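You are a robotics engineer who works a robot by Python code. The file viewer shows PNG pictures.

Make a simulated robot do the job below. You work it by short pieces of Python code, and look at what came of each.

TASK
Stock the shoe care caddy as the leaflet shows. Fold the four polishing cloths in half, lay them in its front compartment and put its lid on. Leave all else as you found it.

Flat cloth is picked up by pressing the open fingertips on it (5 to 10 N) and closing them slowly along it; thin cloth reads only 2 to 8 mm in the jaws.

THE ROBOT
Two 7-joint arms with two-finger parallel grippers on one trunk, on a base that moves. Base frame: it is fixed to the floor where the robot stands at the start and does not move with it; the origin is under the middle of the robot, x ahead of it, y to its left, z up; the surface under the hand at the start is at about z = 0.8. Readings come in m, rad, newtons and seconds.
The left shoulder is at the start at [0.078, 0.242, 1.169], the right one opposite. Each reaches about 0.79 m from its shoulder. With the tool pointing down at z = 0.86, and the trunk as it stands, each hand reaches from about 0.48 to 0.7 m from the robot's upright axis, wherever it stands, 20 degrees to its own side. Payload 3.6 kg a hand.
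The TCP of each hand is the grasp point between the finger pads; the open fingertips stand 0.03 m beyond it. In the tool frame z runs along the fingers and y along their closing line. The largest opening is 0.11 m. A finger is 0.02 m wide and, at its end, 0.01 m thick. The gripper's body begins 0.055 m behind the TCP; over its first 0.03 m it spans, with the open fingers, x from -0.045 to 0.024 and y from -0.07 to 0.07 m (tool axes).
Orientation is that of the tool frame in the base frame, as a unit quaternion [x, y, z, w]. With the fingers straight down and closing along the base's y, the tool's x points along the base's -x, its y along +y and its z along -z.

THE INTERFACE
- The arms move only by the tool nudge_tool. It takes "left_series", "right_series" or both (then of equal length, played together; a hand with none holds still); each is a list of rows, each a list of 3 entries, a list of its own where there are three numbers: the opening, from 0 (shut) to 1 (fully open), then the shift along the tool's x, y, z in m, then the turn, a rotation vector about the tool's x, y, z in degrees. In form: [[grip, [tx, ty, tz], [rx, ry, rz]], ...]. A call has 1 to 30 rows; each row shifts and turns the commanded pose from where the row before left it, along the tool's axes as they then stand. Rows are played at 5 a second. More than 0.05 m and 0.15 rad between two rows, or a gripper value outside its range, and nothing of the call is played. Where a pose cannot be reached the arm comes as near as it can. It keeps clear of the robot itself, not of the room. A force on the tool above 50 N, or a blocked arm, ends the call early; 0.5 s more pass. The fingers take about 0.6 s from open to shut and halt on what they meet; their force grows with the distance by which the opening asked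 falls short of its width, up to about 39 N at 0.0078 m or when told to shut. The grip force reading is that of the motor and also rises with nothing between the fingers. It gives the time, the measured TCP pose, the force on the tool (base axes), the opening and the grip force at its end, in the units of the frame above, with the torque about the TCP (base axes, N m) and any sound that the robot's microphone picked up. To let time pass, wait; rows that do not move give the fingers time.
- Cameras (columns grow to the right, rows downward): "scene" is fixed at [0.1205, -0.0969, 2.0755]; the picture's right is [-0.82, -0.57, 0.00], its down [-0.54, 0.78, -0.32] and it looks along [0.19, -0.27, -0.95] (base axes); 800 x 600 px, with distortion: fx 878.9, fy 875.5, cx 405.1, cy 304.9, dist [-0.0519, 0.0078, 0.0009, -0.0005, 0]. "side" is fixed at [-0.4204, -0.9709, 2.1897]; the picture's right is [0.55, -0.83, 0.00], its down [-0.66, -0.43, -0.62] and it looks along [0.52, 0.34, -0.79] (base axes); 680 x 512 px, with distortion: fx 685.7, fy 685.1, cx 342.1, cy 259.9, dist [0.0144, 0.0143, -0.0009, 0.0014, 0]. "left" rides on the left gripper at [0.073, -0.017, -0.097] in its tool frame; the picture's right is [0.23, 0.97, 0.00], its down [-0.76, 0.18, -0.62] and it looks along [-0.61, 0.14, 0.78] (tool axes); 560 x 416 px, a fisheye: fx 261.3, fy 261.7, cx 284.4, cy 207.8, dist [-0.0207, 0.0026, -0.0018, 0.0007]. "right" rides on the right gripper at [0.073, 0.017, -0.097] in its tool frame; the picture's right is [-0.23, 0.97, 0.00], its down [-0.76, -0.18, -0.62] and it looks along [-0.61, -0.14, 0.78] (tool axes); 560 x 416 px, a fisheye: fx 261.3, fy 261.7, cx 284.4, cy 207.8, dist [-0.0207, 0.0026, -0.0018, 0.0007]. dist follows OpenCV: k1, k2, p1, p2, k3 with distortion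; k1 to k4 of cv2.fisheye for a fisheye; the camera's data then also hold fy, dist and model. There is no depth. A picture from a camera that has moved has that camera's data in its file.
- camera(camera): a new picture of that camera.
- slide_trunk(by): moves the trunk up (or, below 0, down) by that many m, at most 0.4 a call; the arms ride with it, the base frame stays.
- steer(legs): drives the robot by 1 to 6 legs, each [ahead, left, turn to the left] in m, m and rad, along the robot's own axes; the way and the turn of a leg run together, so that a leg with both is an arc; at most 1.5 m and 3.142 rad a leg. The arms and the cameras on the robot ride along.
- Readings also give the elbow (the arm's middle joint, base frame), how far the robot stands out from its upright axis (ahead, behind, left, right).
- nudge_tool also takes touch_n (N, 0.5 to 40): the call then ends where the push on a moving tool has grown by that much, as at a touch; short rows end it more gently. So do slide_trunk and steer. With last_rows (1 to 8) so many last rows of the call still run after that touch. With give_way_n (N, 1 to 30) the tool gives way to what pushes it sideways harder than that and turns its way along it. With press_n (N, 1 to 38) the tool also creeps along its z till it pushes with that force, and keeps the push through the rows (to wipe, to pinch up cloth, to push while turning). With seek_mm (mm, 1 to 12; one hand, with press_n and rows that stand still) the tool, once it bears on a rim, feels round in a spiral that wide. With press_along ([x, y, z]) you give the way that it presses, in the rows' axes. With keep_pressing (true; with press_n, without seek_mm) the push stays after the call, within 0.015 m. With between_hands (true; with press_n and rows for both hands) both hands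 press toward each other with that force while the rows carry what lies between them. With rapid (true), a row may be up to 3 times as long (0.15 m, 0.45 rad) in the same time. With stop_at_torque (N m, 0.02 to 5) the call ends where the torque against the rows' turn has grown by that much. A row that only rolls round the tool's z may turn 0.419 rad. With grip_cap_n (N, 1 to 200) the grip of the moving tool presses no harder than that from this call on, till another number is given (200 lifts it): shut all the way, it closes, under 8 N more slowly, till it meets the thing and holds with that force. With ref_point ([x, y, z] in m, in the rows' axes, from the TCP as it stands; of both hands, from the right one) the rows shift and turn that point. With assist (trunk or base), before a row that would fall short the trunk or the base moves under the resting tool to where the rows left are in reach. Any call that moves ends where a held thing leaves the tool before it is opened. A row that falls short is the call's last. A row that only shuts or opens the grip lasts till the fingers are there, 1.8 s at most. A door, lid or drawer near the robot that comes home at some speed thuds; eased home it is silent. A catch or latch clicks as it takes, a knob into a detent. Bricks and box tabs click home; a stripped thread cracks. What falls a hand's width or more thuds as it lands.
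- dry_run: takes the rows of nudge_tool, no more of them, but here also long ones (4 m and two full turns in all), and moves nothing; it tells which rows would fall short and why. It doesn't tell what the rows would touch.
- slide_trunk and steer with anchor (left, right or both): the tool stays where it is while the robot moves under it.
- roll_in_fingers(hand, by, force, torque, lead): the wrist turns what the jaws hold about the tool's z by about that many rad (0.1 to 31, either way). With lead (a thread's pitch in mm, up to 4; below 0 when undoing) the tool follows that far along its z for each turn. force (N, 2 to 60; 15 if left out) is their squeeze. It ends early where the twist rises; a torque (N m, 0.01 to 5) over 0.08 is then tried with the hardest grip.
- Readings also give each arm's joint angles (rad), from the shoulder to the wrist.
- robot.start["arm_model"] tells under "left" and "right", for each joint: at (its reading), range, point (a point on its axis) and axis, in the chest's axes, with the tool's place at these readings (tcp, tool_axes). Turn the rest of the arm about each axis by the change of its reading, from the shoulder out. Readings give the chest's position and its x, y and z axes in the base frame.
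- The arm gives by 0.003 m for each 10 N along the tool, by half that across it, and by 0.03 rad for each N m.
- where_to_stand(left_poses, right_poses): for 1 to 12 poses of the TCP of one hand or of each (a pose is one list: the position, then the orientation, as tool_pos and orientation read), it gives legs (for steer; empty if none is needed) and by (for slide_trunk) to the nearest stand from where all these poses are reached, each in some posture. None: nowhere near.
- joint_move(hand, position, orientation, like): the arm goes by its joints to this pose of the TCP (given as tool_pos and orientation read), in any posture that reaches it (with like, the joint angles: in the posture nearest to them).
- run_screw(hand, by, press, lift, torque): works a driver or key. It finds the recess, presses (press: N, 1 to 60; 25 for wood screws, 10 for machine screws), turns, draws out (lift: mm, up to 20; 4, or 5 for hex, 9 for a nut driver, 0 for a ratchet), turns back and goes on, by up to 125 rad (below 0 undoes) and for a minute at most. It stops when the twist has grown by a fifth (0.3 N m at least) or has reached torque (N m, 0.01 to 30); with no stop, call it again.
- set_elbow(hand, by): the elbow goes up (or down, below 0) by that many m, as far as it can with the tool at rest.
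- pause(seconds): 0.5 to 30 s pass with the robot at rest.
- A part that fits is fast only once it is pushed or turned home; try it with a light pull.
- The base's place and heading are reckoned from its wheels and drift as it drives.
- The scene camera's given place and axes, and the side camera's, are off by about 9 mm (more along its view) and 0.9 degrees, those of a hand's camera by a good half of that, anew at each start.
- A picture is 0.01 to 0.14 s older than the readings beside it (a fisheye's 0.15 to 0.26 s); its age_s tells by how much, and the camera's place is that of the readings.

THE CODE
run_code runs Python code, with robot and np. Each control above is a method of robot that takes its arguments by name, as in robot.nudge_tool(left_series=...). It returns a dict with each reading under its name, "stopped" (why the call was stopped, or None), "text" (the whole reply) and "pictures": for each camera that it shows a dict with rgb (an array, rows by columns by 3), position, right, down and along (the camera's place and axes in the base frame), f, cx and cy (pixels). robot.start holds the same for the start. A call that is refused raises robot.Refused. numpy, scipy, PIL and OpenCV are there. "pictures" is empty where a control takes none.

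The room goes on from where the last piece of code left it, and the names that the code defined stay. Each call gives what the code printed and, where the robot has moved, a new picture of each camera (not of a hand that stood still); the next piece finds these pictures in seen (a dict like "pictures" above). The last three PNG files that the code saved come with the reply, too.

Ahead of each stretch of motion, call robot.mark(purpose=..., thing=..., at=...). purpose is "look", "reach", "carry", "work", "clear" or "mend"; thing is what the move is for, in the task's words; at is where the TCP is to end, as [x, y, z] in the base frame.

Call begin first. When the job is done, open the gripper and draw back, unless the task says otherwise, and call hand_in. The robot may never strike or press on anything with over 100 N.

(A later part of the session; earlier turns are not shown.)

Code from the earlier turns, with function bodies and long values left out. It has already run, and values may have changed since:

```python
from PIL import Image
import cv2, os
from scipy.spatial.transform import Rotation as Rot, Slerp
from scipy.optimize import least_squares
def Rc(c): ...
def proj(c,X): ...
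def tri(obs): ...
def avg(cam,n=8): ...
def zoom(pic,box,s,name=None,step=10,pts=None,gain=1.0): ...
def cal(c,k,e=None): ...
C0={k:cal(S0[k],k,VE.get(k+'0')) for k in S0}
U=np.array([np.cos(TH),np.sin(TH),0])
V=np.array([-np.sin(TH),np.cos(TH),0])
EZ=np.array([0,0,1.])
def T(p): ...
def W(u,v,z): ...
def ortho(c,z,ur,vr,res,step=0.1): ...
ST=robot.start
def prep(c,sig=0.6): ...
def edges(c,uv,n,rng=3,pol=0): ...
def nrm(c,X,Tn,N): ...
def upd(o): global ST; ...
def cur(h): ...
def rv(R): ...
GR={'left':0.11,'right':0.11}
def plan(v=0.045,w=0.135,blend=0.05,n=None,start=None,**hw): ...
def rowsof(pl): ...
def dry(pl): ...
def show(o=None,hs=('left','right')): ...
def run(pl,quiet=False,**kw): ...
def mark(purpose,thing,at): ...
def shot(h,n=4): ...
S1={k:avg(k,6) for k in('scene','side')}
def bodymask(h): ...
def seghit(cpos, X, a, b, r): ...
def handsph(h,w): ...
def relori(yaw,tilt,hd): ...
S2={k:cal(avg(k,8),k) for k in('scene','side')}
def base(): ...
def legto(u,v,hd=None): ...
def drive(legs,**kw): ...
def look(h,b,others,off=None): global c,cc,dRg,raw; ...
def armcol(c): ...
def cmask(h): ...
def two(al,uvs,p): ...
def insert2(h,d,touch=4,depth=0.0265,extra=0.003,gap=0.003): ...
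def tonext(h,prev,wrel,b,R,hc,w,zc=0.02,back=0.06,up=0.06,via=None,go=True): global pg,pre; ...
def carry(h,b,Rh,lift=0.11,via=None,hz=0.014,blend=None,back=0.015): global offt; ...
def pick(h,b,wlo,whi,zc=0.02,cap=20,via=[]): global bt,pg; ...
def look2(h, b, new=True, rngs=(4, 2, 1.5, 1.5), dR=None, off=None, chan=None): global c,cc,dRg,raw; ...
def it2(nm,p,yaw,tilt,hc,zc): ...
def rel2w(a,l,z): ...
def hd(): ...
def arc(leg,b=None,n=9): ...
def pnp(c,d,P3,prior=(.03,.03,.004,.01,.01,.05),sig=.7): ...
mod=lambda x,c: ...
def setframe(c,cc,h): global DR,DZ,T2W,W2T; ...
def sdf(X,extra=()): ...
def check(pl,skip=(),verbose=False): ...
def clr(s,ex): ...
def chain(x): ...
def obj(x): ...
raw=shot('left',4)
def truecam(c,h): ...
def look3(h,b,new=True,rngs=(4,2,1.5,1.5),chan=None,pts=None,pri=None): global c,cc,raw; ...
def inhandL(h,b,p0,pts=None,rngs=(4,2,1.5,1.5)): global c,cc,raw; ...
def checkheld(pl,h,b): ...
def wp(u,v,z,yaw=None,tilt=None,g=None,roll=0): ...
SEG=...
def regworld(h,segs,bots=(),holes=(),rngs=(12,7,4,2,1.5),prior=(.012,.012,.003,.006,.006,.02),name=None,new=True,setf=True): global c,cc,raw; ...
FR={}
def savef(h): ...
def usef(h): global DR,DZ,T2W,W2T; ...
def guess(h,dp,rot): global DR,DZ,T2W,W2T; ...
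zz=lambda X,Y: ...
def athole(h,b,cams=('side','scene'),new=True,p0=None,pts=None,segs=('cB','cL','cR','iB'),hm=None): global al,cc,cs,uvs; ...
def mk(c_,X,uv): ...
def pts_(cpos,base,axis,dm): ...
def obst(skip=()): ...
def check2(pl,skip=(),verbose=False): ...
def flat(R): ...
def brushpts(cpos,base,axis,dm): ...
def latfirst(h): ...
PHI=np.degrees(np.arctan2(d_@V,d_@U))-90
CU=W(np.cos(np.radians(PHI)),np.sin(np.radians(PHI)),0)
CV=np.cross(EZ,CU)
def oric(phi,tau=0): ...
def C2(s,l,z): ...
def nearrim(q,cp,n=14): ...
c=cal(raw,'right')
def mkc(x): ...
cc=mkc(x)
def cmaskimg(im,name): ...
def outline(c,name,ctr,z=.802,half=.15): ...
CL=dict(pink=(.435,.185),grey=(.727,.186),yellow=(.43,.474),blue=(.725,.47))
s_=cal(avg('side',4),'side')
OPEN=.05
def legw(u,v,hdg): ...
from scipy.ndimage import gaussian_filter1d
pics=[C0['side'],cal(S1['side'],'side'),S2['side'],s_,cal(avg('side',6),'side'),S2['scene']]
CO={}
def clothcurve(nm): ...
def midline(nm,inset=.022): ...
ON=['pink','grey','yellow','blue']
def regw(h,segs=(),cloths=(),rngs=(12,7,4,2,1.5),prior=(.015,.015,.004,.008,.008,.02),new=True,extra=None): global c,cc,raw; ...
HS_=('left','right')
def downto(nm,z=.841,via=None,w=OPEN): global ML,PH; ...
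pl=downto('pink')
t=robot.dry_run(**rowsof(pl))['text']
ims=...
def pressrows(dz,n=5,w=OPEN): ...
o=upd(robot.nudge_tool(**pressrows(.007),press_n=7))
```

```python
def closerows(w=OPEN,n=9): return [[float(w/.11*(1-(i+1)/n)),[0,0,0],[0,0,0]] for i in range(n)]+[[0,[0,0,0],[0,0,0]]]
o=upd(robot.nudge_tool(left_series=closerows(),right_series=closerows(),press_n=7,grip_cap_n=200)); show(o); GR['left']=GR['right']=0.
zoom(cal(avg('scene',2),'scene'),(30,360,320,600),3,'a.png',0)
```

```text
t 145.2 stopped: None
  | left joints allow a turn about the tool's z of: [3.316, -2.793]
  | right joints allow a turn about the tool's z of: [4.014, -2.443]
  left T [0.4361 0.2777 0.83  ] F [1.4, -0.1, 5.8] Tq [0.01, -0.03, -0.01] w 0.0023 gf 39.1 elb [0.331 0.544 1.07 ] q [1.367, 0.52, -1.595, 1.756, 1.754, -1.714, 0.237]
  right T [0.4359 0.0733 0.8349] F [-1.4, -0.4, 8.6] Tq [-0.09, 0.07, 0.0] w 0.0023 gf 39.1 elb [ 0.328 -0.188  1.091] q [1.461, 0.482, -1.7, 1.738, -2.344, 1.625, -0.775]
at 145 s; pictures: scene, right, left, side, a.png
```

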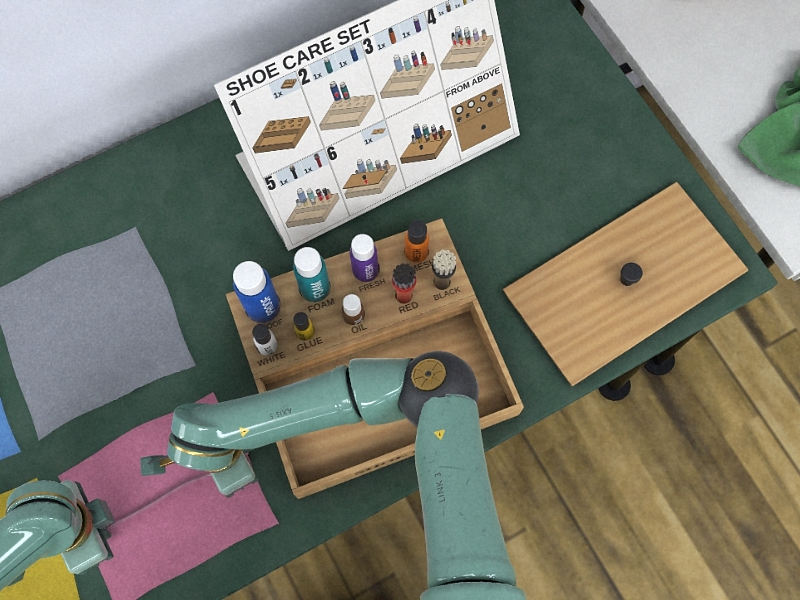

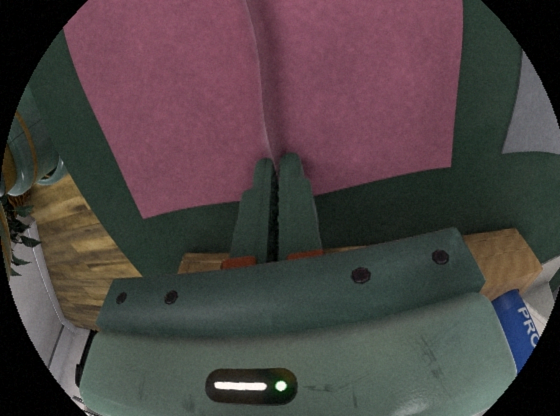

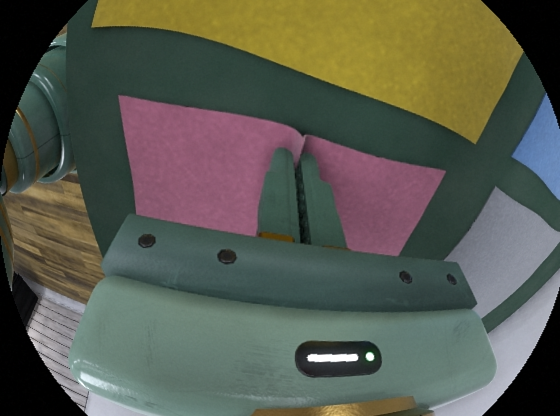

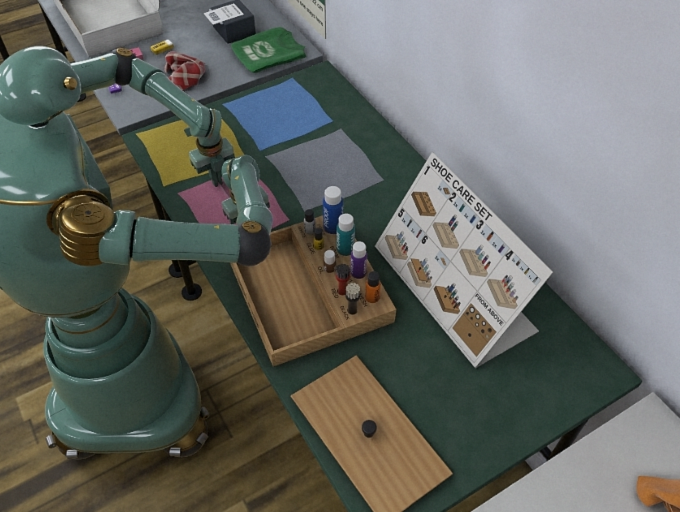

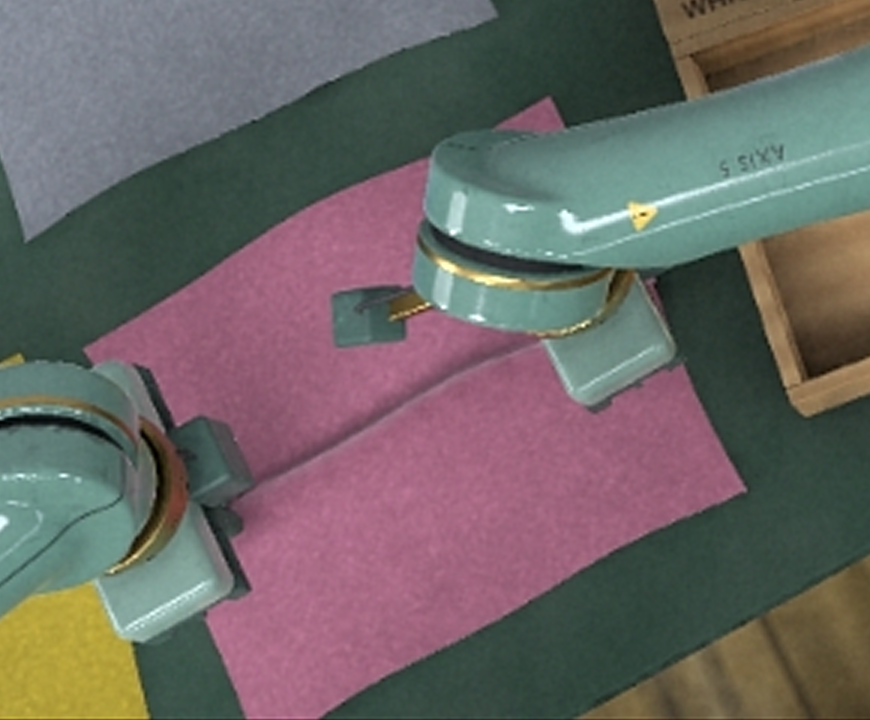

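```python
def both(dp,dR=None,piv=None):
    return {h:[(cur(h)[0]+dp,cur(h)[1],None)] for h in HS_}
mark('work','pink polishing cloth',cur('right')[0]+EZ*.18)
o=run(plan(v=.028,**both(EZ*.18)))
sd_=cal(avg('side',3),'side'); sc_=cal(avg('scene',3),'scene')
a=zoom(sd_,(170,110,310,260),5,None,0,None,1.4); b=zoom(sc_,(60,380,260,568),4,None,0,None,1.2); Image.fromarray(np.hstack([a[:750],b[:750]])).save('a.png')
```

```text
t 147.5 stopped: None
  | left joints allow a turn about the tool's z of: [4.014, -3.316]
  | right joints allow a turn about the tool's z of: [4.363, -2.269]
  left T [0.4375 0.2782 1.0073] F [-0.2, -0.5, -0.4] Tq [0.0, 0.02, -0.01] w 0.0023 gf 38.6 elb [0.345 0.552 1.189] q [1.789, 0.552, -1.56, 1.873, 2.276, -1.946, 0.403]
  right T [0.4362 0.072  1.0124] F [-0.2, 0.1, 0.0] Tq [0.04, -0.06, 0.0] w 0.0023 gf 38.5 elb [ 0.332 -0.2    1.197] q [1.82, 0.524, -1.583, 1.859, -2.107, 1.913, -0.878]
  err left [ 0.0013  0.0005 -0.0027] [ 0.19  0.12 -0.06]
  err right [ 0.0003 -0.0013 -0.0025] [ 0.16 -0.04  0.16]
at 148 s; pictures: scene, right, left, side, a.png
```

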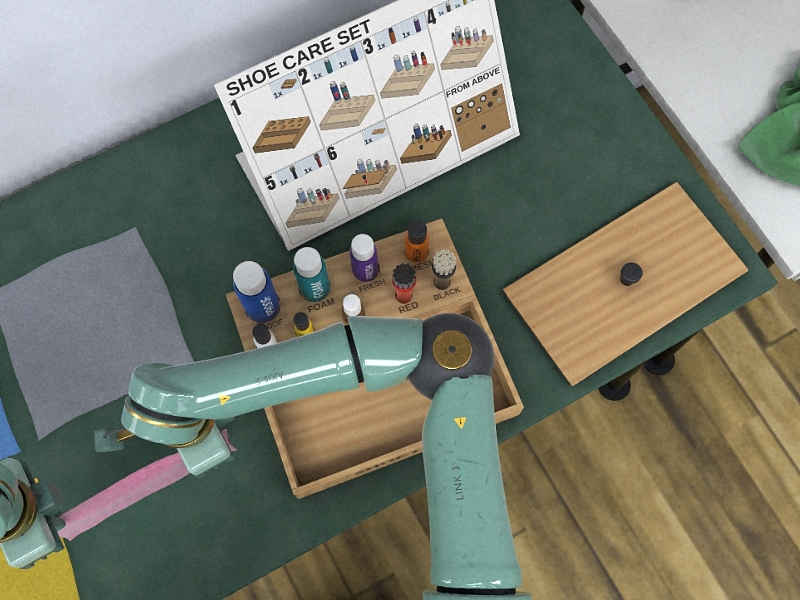

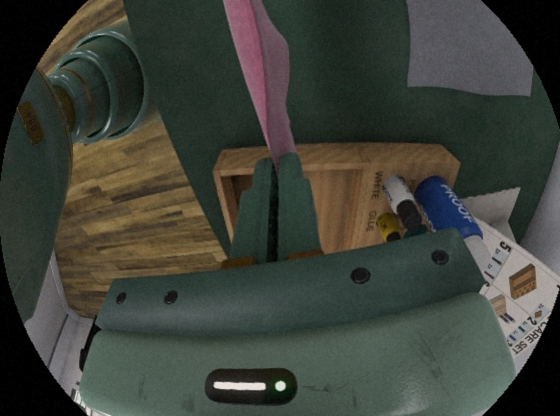

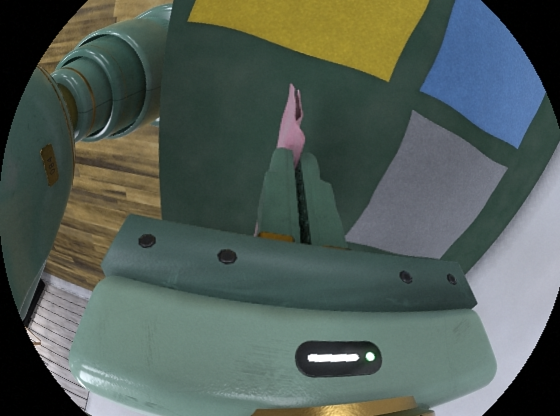

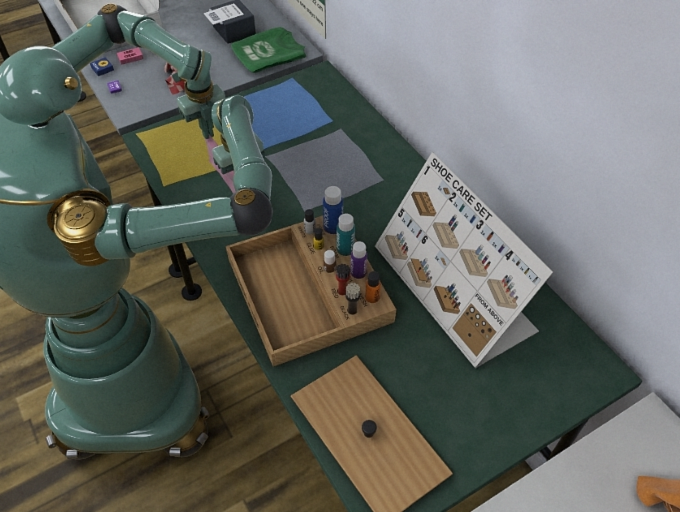

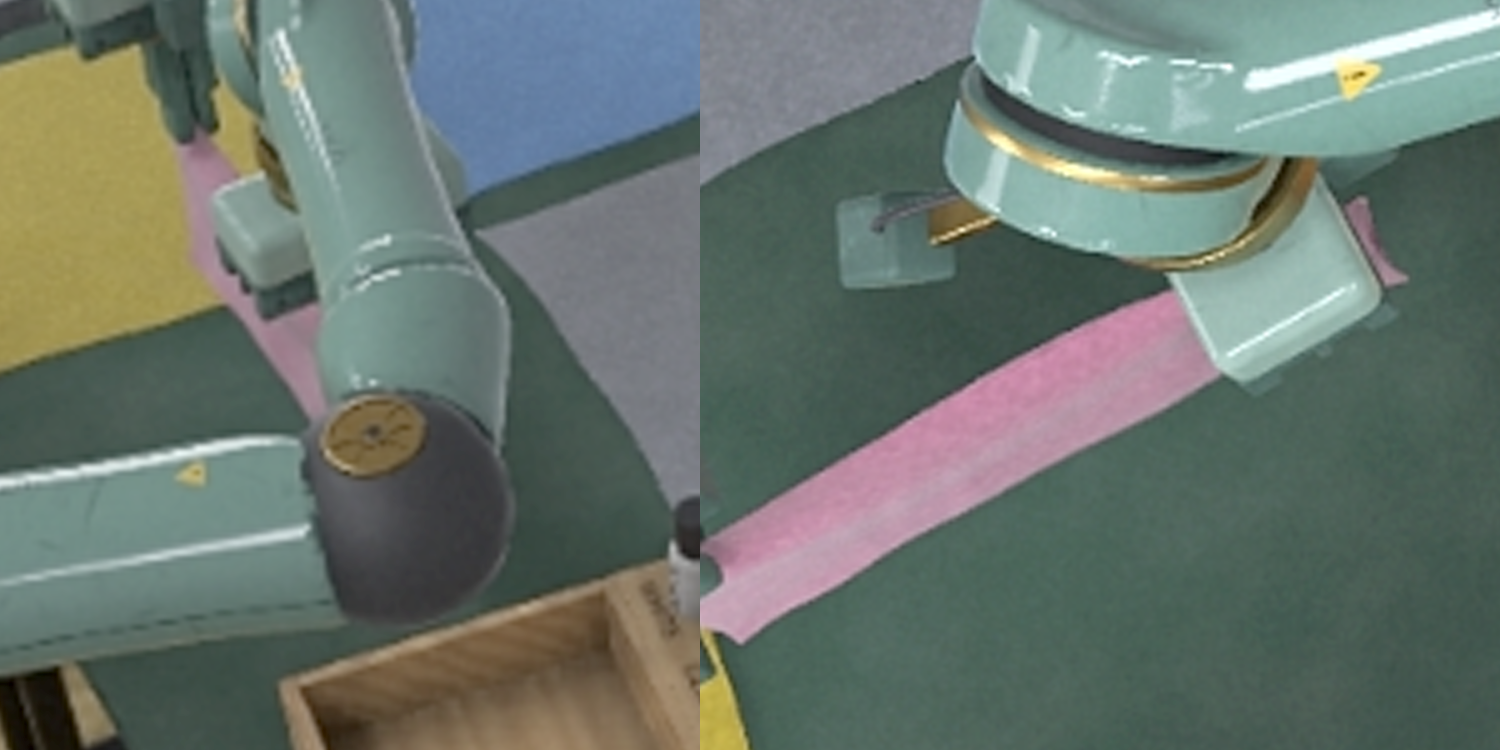

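```python
usef('left'); regw('left',['tabF','tabB'],['grey','yellow','blue'],rngs=(7,4,2,1.5),prior=(.004,.004,.004,.008,.008,.005))
X,r_=tri([(cc,(291.5,84)),(sc_,(70.5,540.3))]); print('corner',T(X),r_,'below tips',T2W(cur('left')[0])[2]-.03-X[2])
ON.remove('pink'); LC=-.0998
def tocaddy(s=-.07):
    usef('left'); b=T(C2(s,LC,0)); leg=legw(b[0],b[1],PHI); print(leg,arc(leg)[::2].round(3)); return leg
if X[2]>.866:
    leg=tocaddy(); mark('carry','pink polishing cloth',W2T(C2(.385,LC-.104,.85))); o=drive([leg]); ims=[]
    CSEG=['tabF','iB','iF','iL','iR','cL','cR','cB','cF','lid0','lid1','lid3']
    for h in HS_: usef(h); ims.append(regw(h,CSEG,ON))
    Image.fromarray(np.vstack(ims)).save('a.png')
```

```text
reg left step [ 0.0005  0.0007 -0.0017] med 0.24 192 | true TCP [0.4351 0.2837 1.0138] true-told [-0.0024  0.0055  0.0065] DR [-0.27 -0.34  0.7 ] base [-0.02    0.1779]
corner [0.4318 0.3073 0.871 ] [array([-1.2, -0.8]), array([-0.1, -1. ])] below tips 0.11281252585116397
[-0.043302450710363406, -0.2710918240729828, -0.13290200385604695] [[-0.019  0.178 -1.165]
 [-0.032  0.111 -3.068]
 [-0.048  0.044 -4.972]
 [-0.065 -0.022 -6.876]
 [-0.085 -0.088 -8.779]]
t 150.9 stopped: None
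  left T [ 0.3788 -0.0531  1.0075] F [-0.2, -0.1, -0.2] Tq [-0.03, 0.0, 0.04] w 0.0023 gf 38.7 elb [0.326 0.232 1.189] q [1.789, 0.55, -1.56, 1.871, 2.276, -1.944, 0.407]
  right T [ 0.3487 -0.2562  1.012 ] F [0.0, -0.2, 0.3] Tq [0.05, -0.02, 0.03] w 0.0023 gf 38.8 elb [ 0.208 -0.511  1.197] q [1.82, 0.524, -1.583, 1.857, -2.107, 1.913, -0.88]
 base [-0.0884 -0.0865  0.    ] -9.24 [-0.0681, -0.0735, 1.1748] [0.52, 0.28, 0.44, 0.43]
 reg left step [ 0.0067 -0.0027 -0.0011] med 0.3 170 | true TCP [ 0.3862 -0.0506  1.0126] true-told [0.0074 0.0026 0.0051] DR [ 0.13 -0.02  0.58] base [-0.0806 -0.0886]
 reg right step [-0.0038  0.0007  0.0054] med 0.26 104 | true TCP [ 0.3506 -0.2523  1.0195] true-told [0.0019 0.0039 0.0075] DR [-0.47  0.22  1.35] base [-0.0904 -0.0929]
at 151 s; pictures: scene, right, left, side, a.png
```

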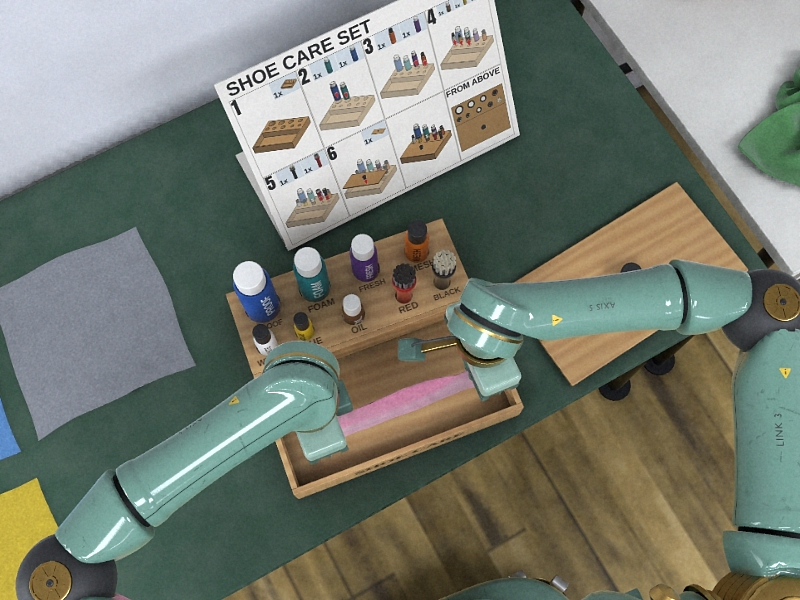

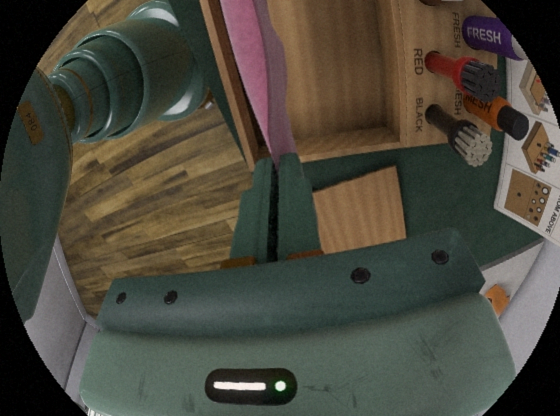

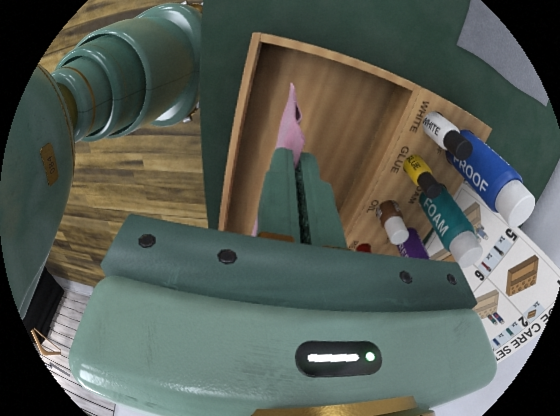

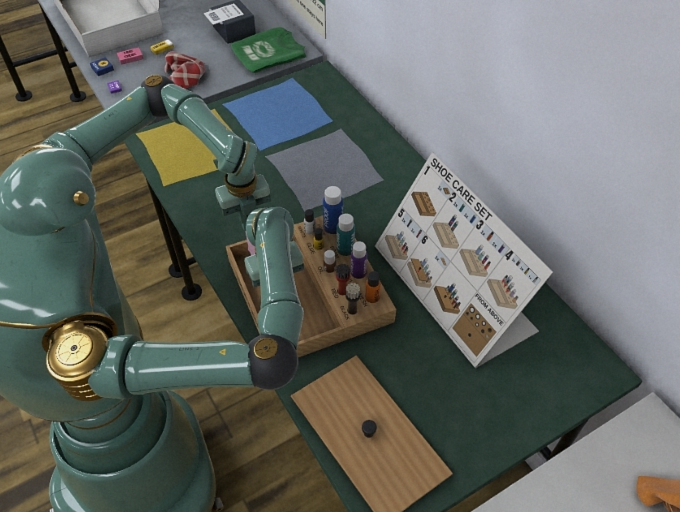

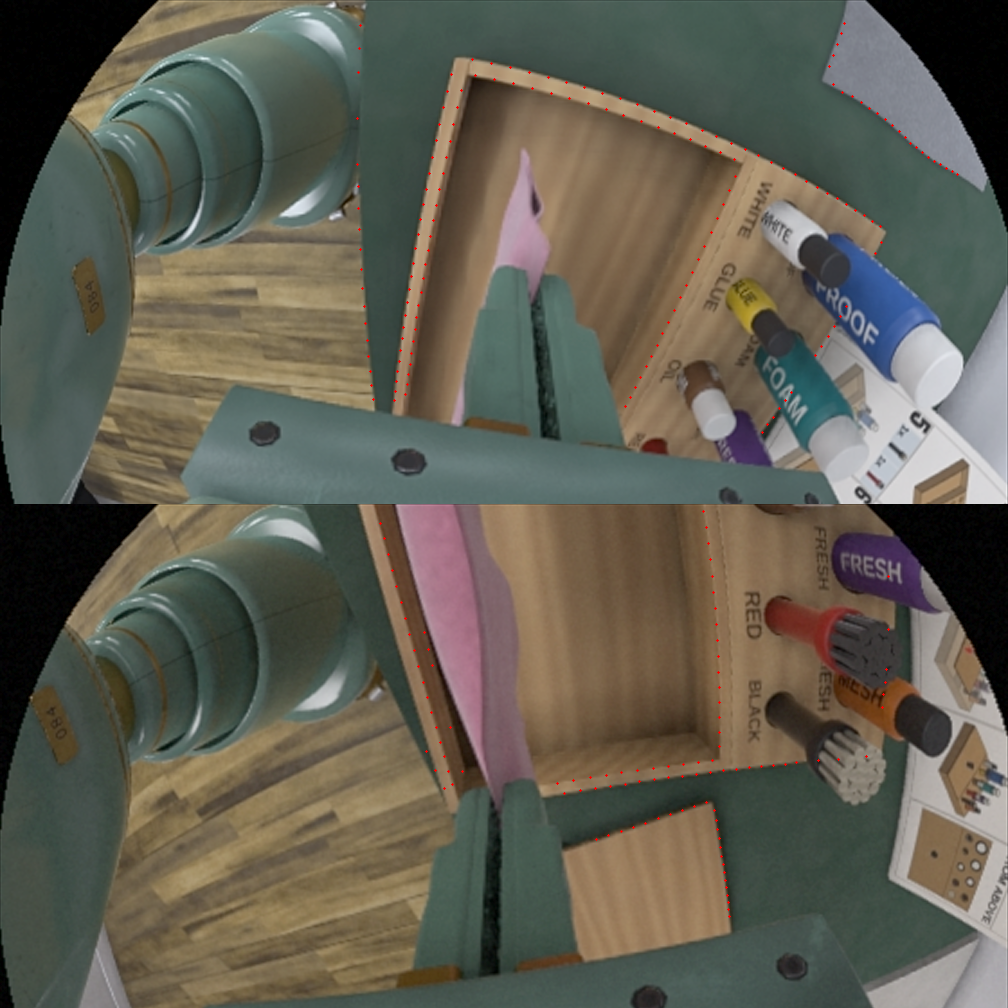

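```python
usef('right'); c_=truecam(cal(raw,'right'),'right'); zs=np.linspace(.79,.83,41); uv=proj(c_,[C2(.5091,-.2619,z) for z in zs]); print('floor z',zs[np.linalg.norm(uv-[390,128.3],axis=1).argmin()],np.linalg.norm(uv-[390,128.3],axis=1).min())
ZF=.808; ZOFF={'left':.830-.832+0.0,'right':.835-.832}   # told minus true height, from the touch on the cloth
def commonframe(yaw=None):
    # one rigid told<-true map for both hands
    m=[];w=[]
    for h in HS_: usef(h); m.append(cur(h)[0]); w.append(T2W(cur(h)[0]))
    a,b=np.mean(m,0),np.mean(w,0); yaw=np.mean([rv(FR[h][1])[2] for h in HS_]) if yaw is None else np.radians(yaw)
    Rz=Rot.from_rotvec([0,0,yaw]).as_matrix(); sp=np.linalg.norm((m[0]-m[1])[:2]); print(' spacing %.4f'%sp,'mid s,l',round(b@CU,4),round(b@CV,4),'yaw',np.degrees(yaw).round(2))
    return (lambda p:(a+(p-b)@Rz)*[1,1,0]+EZ*p[2]),Rz,sp
def laywps(pts,lc=LC):
    w2t,Rz,sp=CF; hw={}
    for h,sg in(('left',1),('right',-1)):
        hw[h]=[]
        for s,hh,tau,g in pts:
            R=Rz.T@oric(PHI,tau); hw[h].append((w2t(C2(s,lc+sg*sp/2,ZF+hh))+EZ*ZOFF[h]-R[:,2]*.03,R,g))
    return hw
CF=commonframe(0.8)
def layplan(stack=0.,s0=.495,s1=.388):
    A=laywps([(.468,.150+stack*.3,14,None),(s0,.116+stack,18,None)]); pa=plan(v=.025,blend=.03,**A)
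    B=laywps([(s1,.012+stack,18,None)]); pb=plan(v=.016,start={h:pa[h][-1] for h in HS_},**B)
    return {h:pa[h]+pb[h] for h in HS_}
pl=layplan(); m=check2(pl); t=robot.dry_run(**rowsof(pl))['text']; print(t)
def lookbox(name='a.png'):
    sd_=cal(avg('side',3),'side'); sc_=cal(avg('scene',3),'scene')
    a=zoom(sc_,(245,285,535,505),3.2,None,0,None,1.2); b=zoom(sd_,(220,215,345,370),4.5,None,0,None,1.4); Image.fromarray(np.hstack([a[:690],b[:690]])).save(name)
if t.startswith('every') and m>.008: o=run(pl); lookbox()
```

```text
floor z 0.818 2.2246377329885685
 spacing 0.2053 mid s,l 0.386 -0.0981 yaw 0.8
 check left 19 rows; near {'table': 0.014, 'WHITE': 0.031, 'GLUE': 0.031} ik err 0.0000 margin 0.50
 check right 19 rows; near {'table': 0.021, 'RED': 0.027, 'BLACK': 0.028} ik err 0.0000 margin 0.34
every row is in reach
t 155.8 stopped: None
  | left joints allow a turn about the tool's z of: [3.491, -2.618]
  | right joints allow a turn about the tool's z of: [3.665, -3.316]
  left T [ 0.3725 -0.0538  0.8457] F [-0.8, -0.2, 0.2] Tq [-0.03, 0.03, -0.01] w 0.0023 gf 38.7 elb [0.307 0.24  1.073] q [1.377, 0.569, -1.662, 2.009, 1.395, -1.719, 0.483]
  right T [ 0.3405 -0.2564  0.8511] F [-0.3, 0.6, 0.4] Tq [0.01, -0.11, 0.04] w 0.0023 gf 38.3 elb [ 0.199 -0.515  1.105] q [1.517, 0.541, -1.805, 2.012, -2.691, 1.6, -0.45]
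  err left [ 0.0004 -0.     -0.0008] [0.25 0.24 0.15]
  err right [ 0.0001  0.0002 -0.0004] [ 0.07 -0.14  0.06]
at 156 s; pictures: scene, right, left, side, a.png
```

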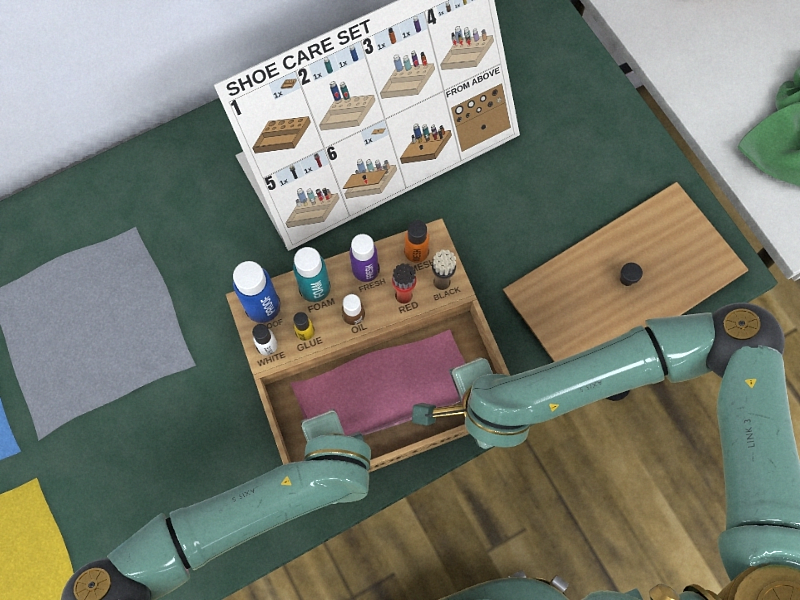

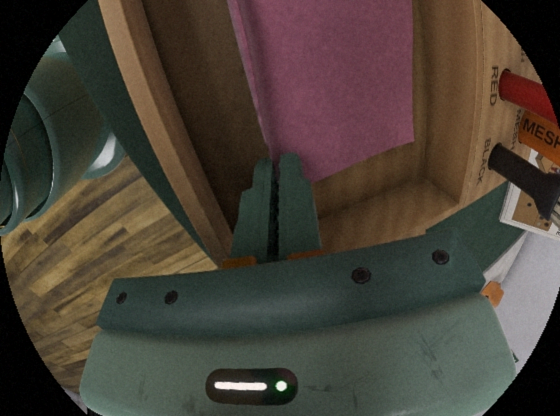

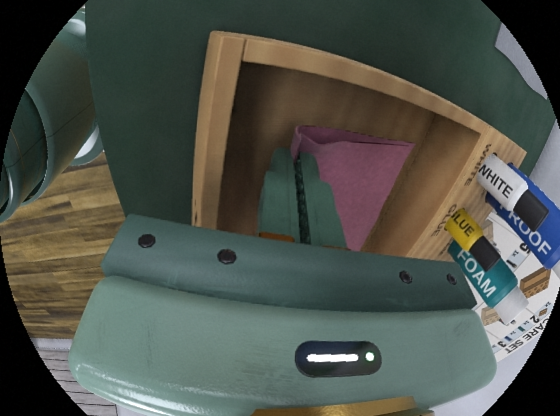

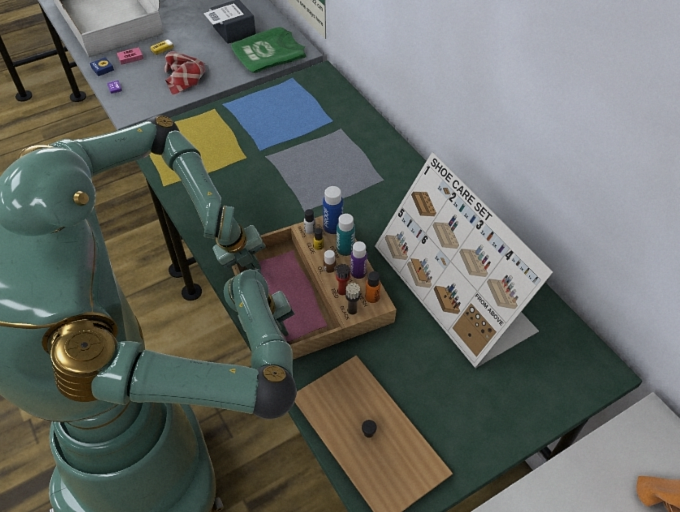

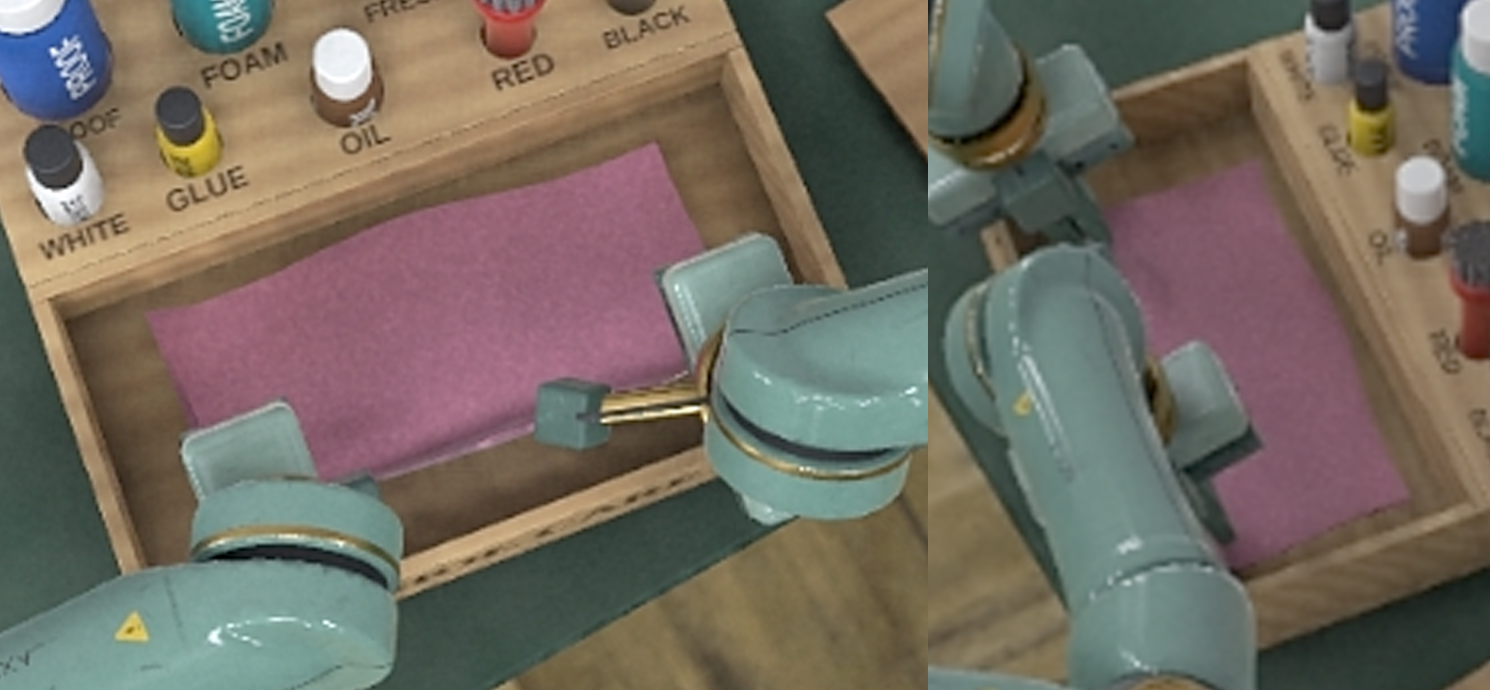

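```python
import inspect
lookbox()
Image.fromarray(np.hstack([shot('left',2)['rgb'].astype(np.uint8),shot('right',2)['rgb'].astype(np.uint8)])).save('b.png')
Image.fromarray(np.clip(avg('scene',2)['rgb'],0,255).astype(np.uint8)).save('c.png')
```

```text
at 156 s; pictures: a.png, b.png, c.png
```

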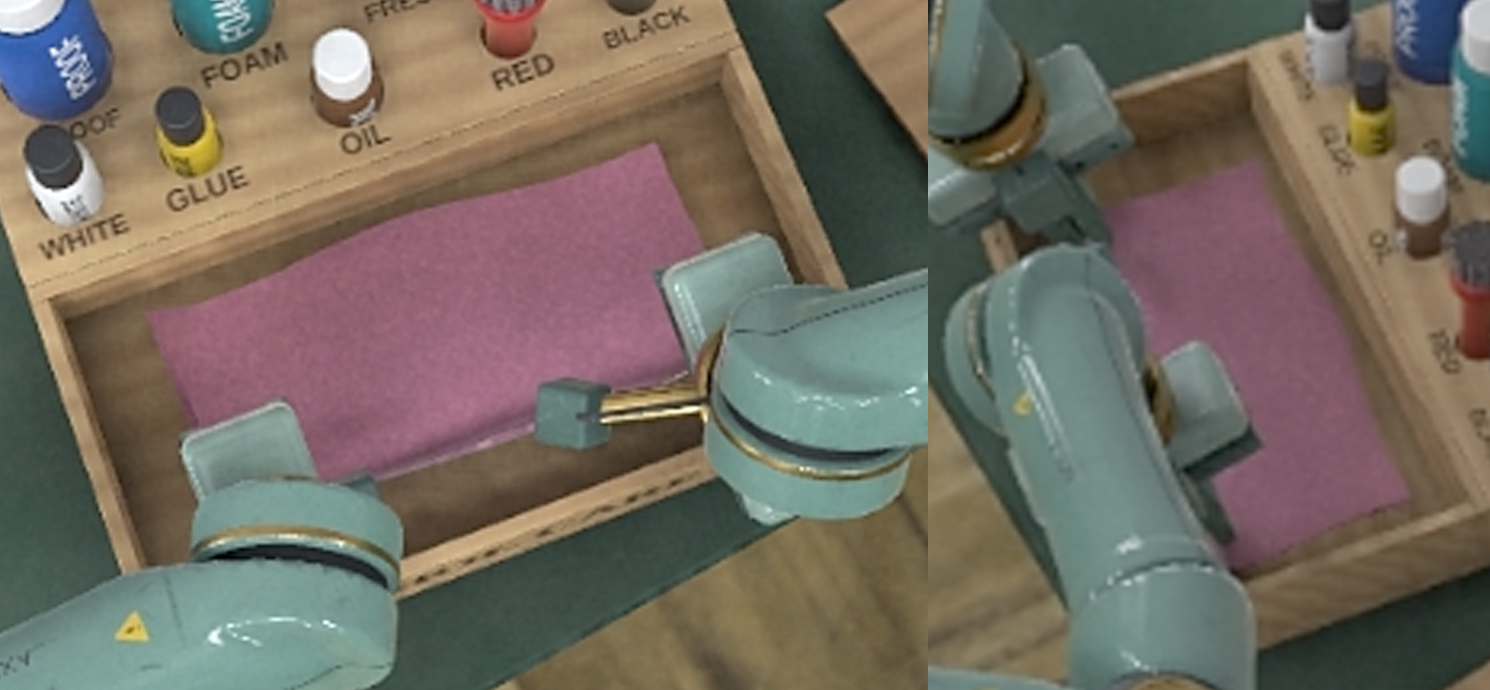

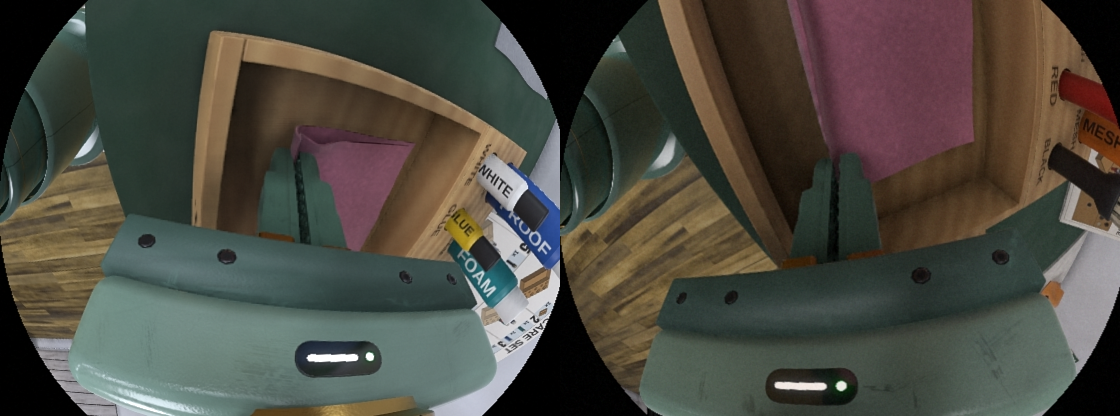

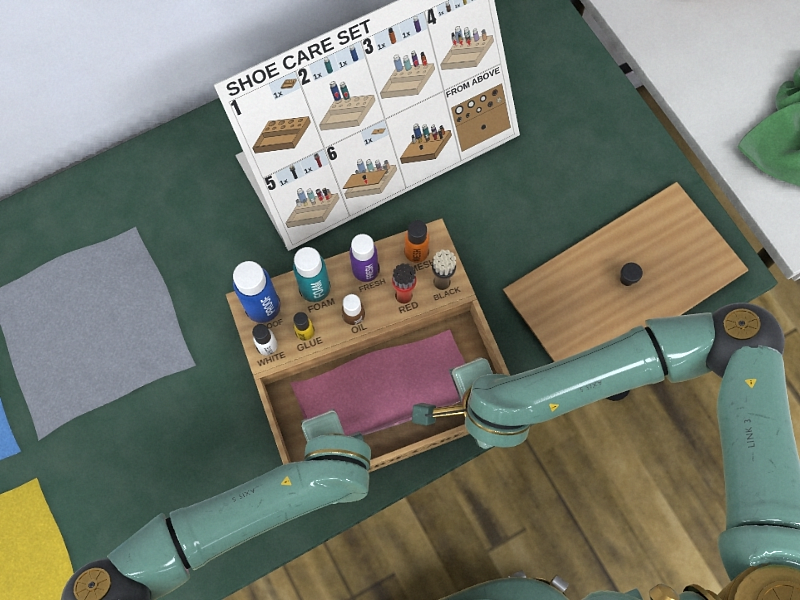

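```python
def leave(thing,z=1.04,a=.46,nxt=None):
    hw={}
    for h,sg in(('left',1),('right',-1)):
        tp,tR=cur(h); hw[h]=[(tp-tR[:,2]*.06,tR,.016),(rel2w(a,sg*.104,z),oric(hd()),OPEN)]
    st={h:(*cur(h),.016) for h in HS_}
    pl=plan(v=.035,blend=.03,start=st,**hw)
    return {h:[st[h],st[h]]+pl[h] for h in HS_}
pl=leave('pink cloth'); print(check2(pl)); dry(pl); print(OPEN)
```

```text
check left 10 rows; near {'table': 0.013} ik err 0.0000 margin 0.38
 check right 10 rows; near {'table': 0.021} ik err 0.0000 margin 0.21
0.013
every row is in reach
0.05
at 156 s; pictures: scene, side
```

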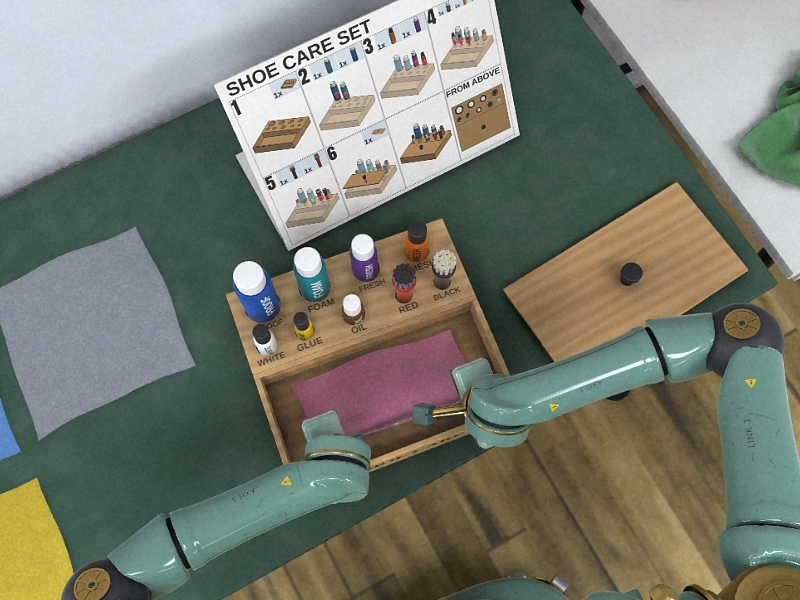

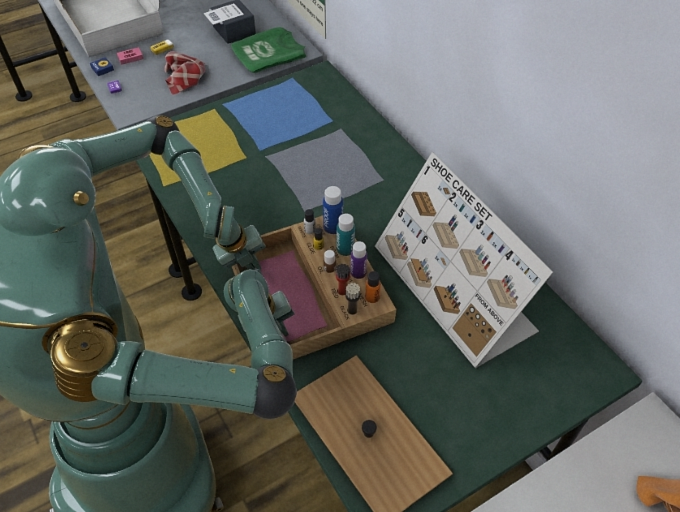

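```python
mark('clear','pink polishing cloth',pl['right'][-1][0]); run(pl); lookbox()
```

```text
t 158.6 stopped: None
  | left joints allow a turn about the tool's z of: [4.014, -3.491]
  | right joints allow a turn about the tool's z of: [4.363, -2.094]
  left T [ 0.3811 -0.0568  1.0405] F [-0.2, 0.0, -0.2] Tq [0.0, -0.03, 0.0] w 0.05 gf 0.0 elb [0.325 0.228 1.21 ] q [1.857, 0.536, -1.541, 1.854, 2.351, -1.988, 0.407]
  right T [ 0.3489 -0.2623  1.0407] F [-0.4, -0.2, 0.2] Tq [0.02, -0.05, -0.01] w 0.0504 gf 0.0 elb [ 0.205 -0.512  1.215] q [1.88, 0.531, -1.569, 1.841, -2.073, 1.972, -0.904]
  err left [-0.0013  0.0009  0.0005] [-0.51 -0.27  0.  ]
  err right [-0.0001  0.0007  0.0007] [-0.05  0.1   0.  ]
at 159 s; pictures: scene, right, left, side, a.png
```

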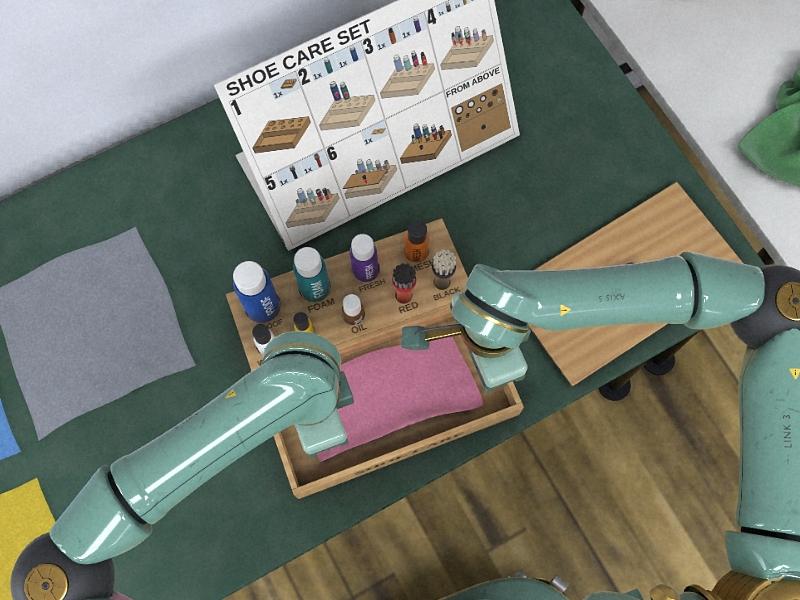

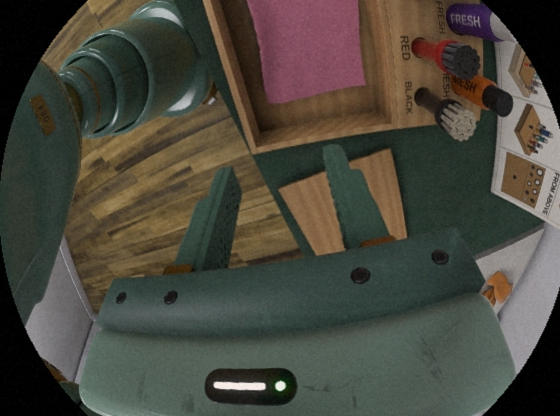

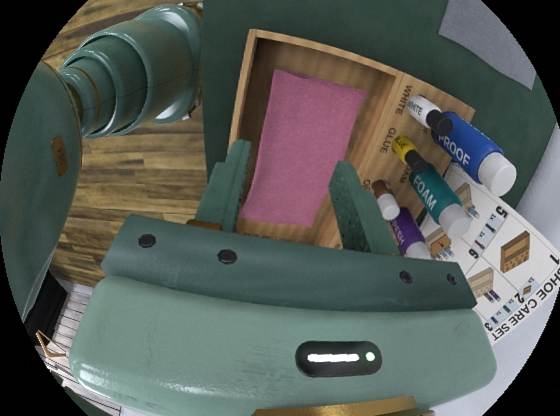

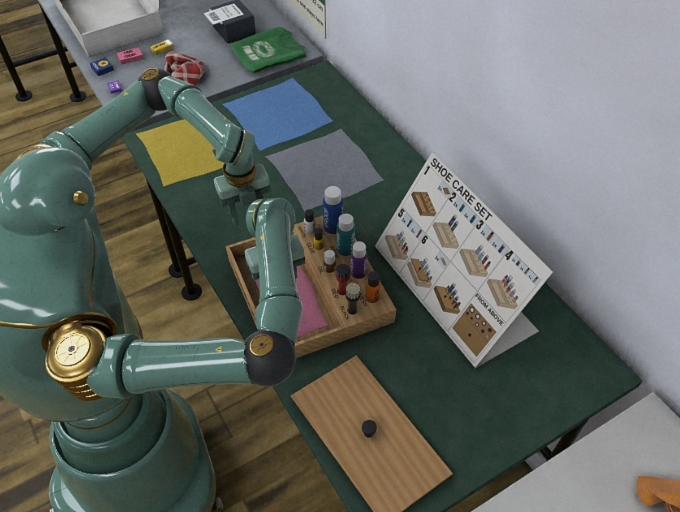

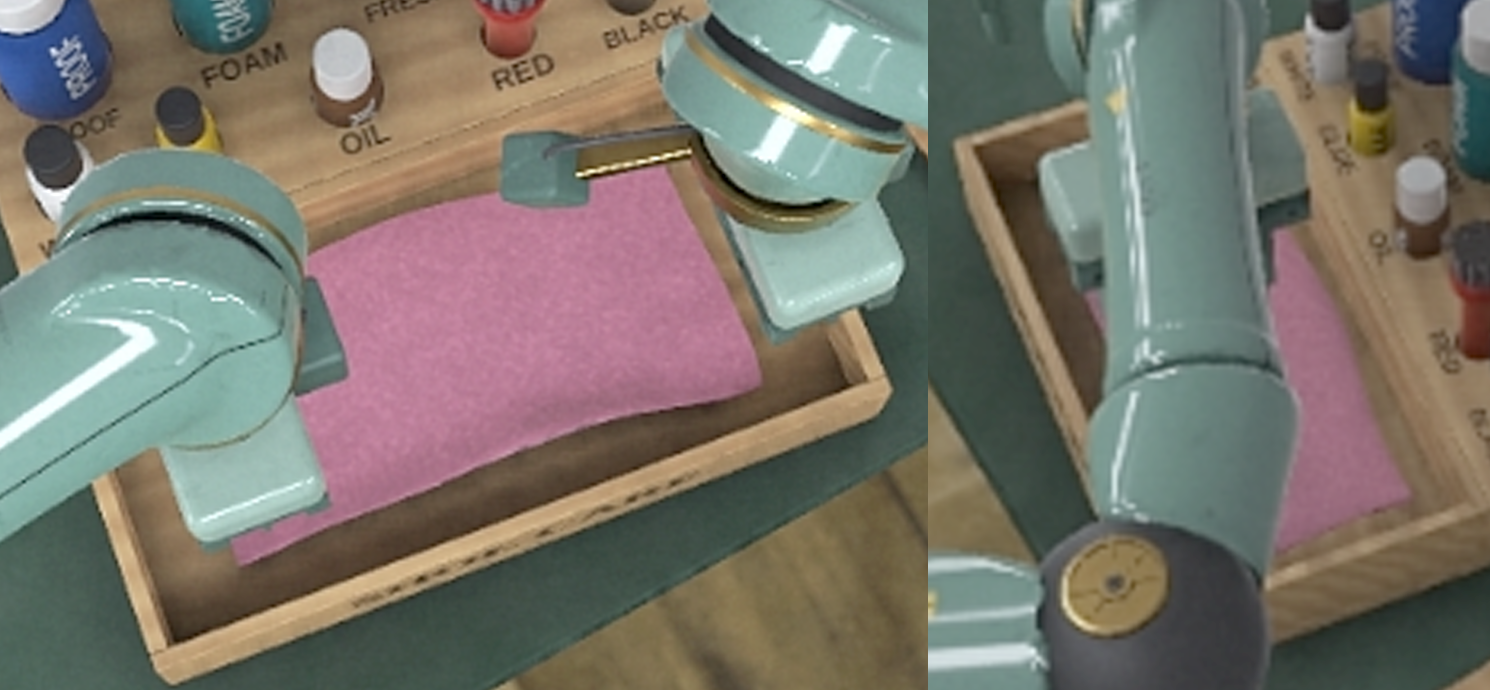

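```python
for h in HS_:
    usef(h); im=regw(h,CSEG,ON); globals()['cam_'+h]=cc
sc_=cal(avg('scene',4),'scene'); sd_=cal(avg('side',4),'side')
def orthoC(c,z,sr=(.32,.54),lr=(-.29,.09),res=.0005):
    ss=np.arange(sr[1],sr[0],-res); ls=np.arange(lr[1],lr[0],-res); S_,L_=np.meshgrid(ss,ls,indexing='ij'); X=S_[...,None]*CU+L_[...,None]*CV+z*EZ
    uv=proj(c,X.reshape(-1,3)).reshape(len(ss),len(ls),2).astype(np.float32); o=cv2.remap(c['rgb'],uv[...,0],uv[...,1],cv2.INTER_CUBIC); o=(255*(o/255.)**(1/1.3)).astype(np.uint8)
    for s in np.arange(.34,.53,.02):
        Y=int(round((sr[1]-s)/res)); cv2.putText(o,'%.2f'%s,(2,Y+4),0,0.4,(255,255,0),1)
        for l in np.arange(-.28,.09,.02): cv2.circle(o,(int(round((lr[1]-l)/res)),Y),1,(255,255,0),-1)
    for l in np.arange(-.28,.09,.04): cv2.putText(o,'%.2f'%l,(int((lr[1]-l)/res)-14,12),0,0.4,(255,255,0),1)
    return o
Image.fromarray(np.vstack([np.hstack([orthoC(cam_left,.812),orthoC(cam_right,.812)]),np.hstack([orthoC(sc_,.812),orthoC(sd_,.812)])])).save('a.png')
```

```text
reg left step [ 0.0049 -0.0003  0.0008] med 0.16 127 | true TCP [ 0.3918 -0.0541  1.0459] true-told [0.0108 0.0027 0.0054] DR [0.74 0.66 0.54] base [-0.0773 -0.0882]
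 reg right step [ 0.007  -0.0053 -0.0113] med 0.2 149 | true TCP [ 0.3569 -0.2641  1.0374] true-told [ 0.0081 -0.0019 -0.0033] DR [-0.58  0.76  1.2 ] base [-0.0839 -0.0975]
at 159 s; pictures: a.png
```

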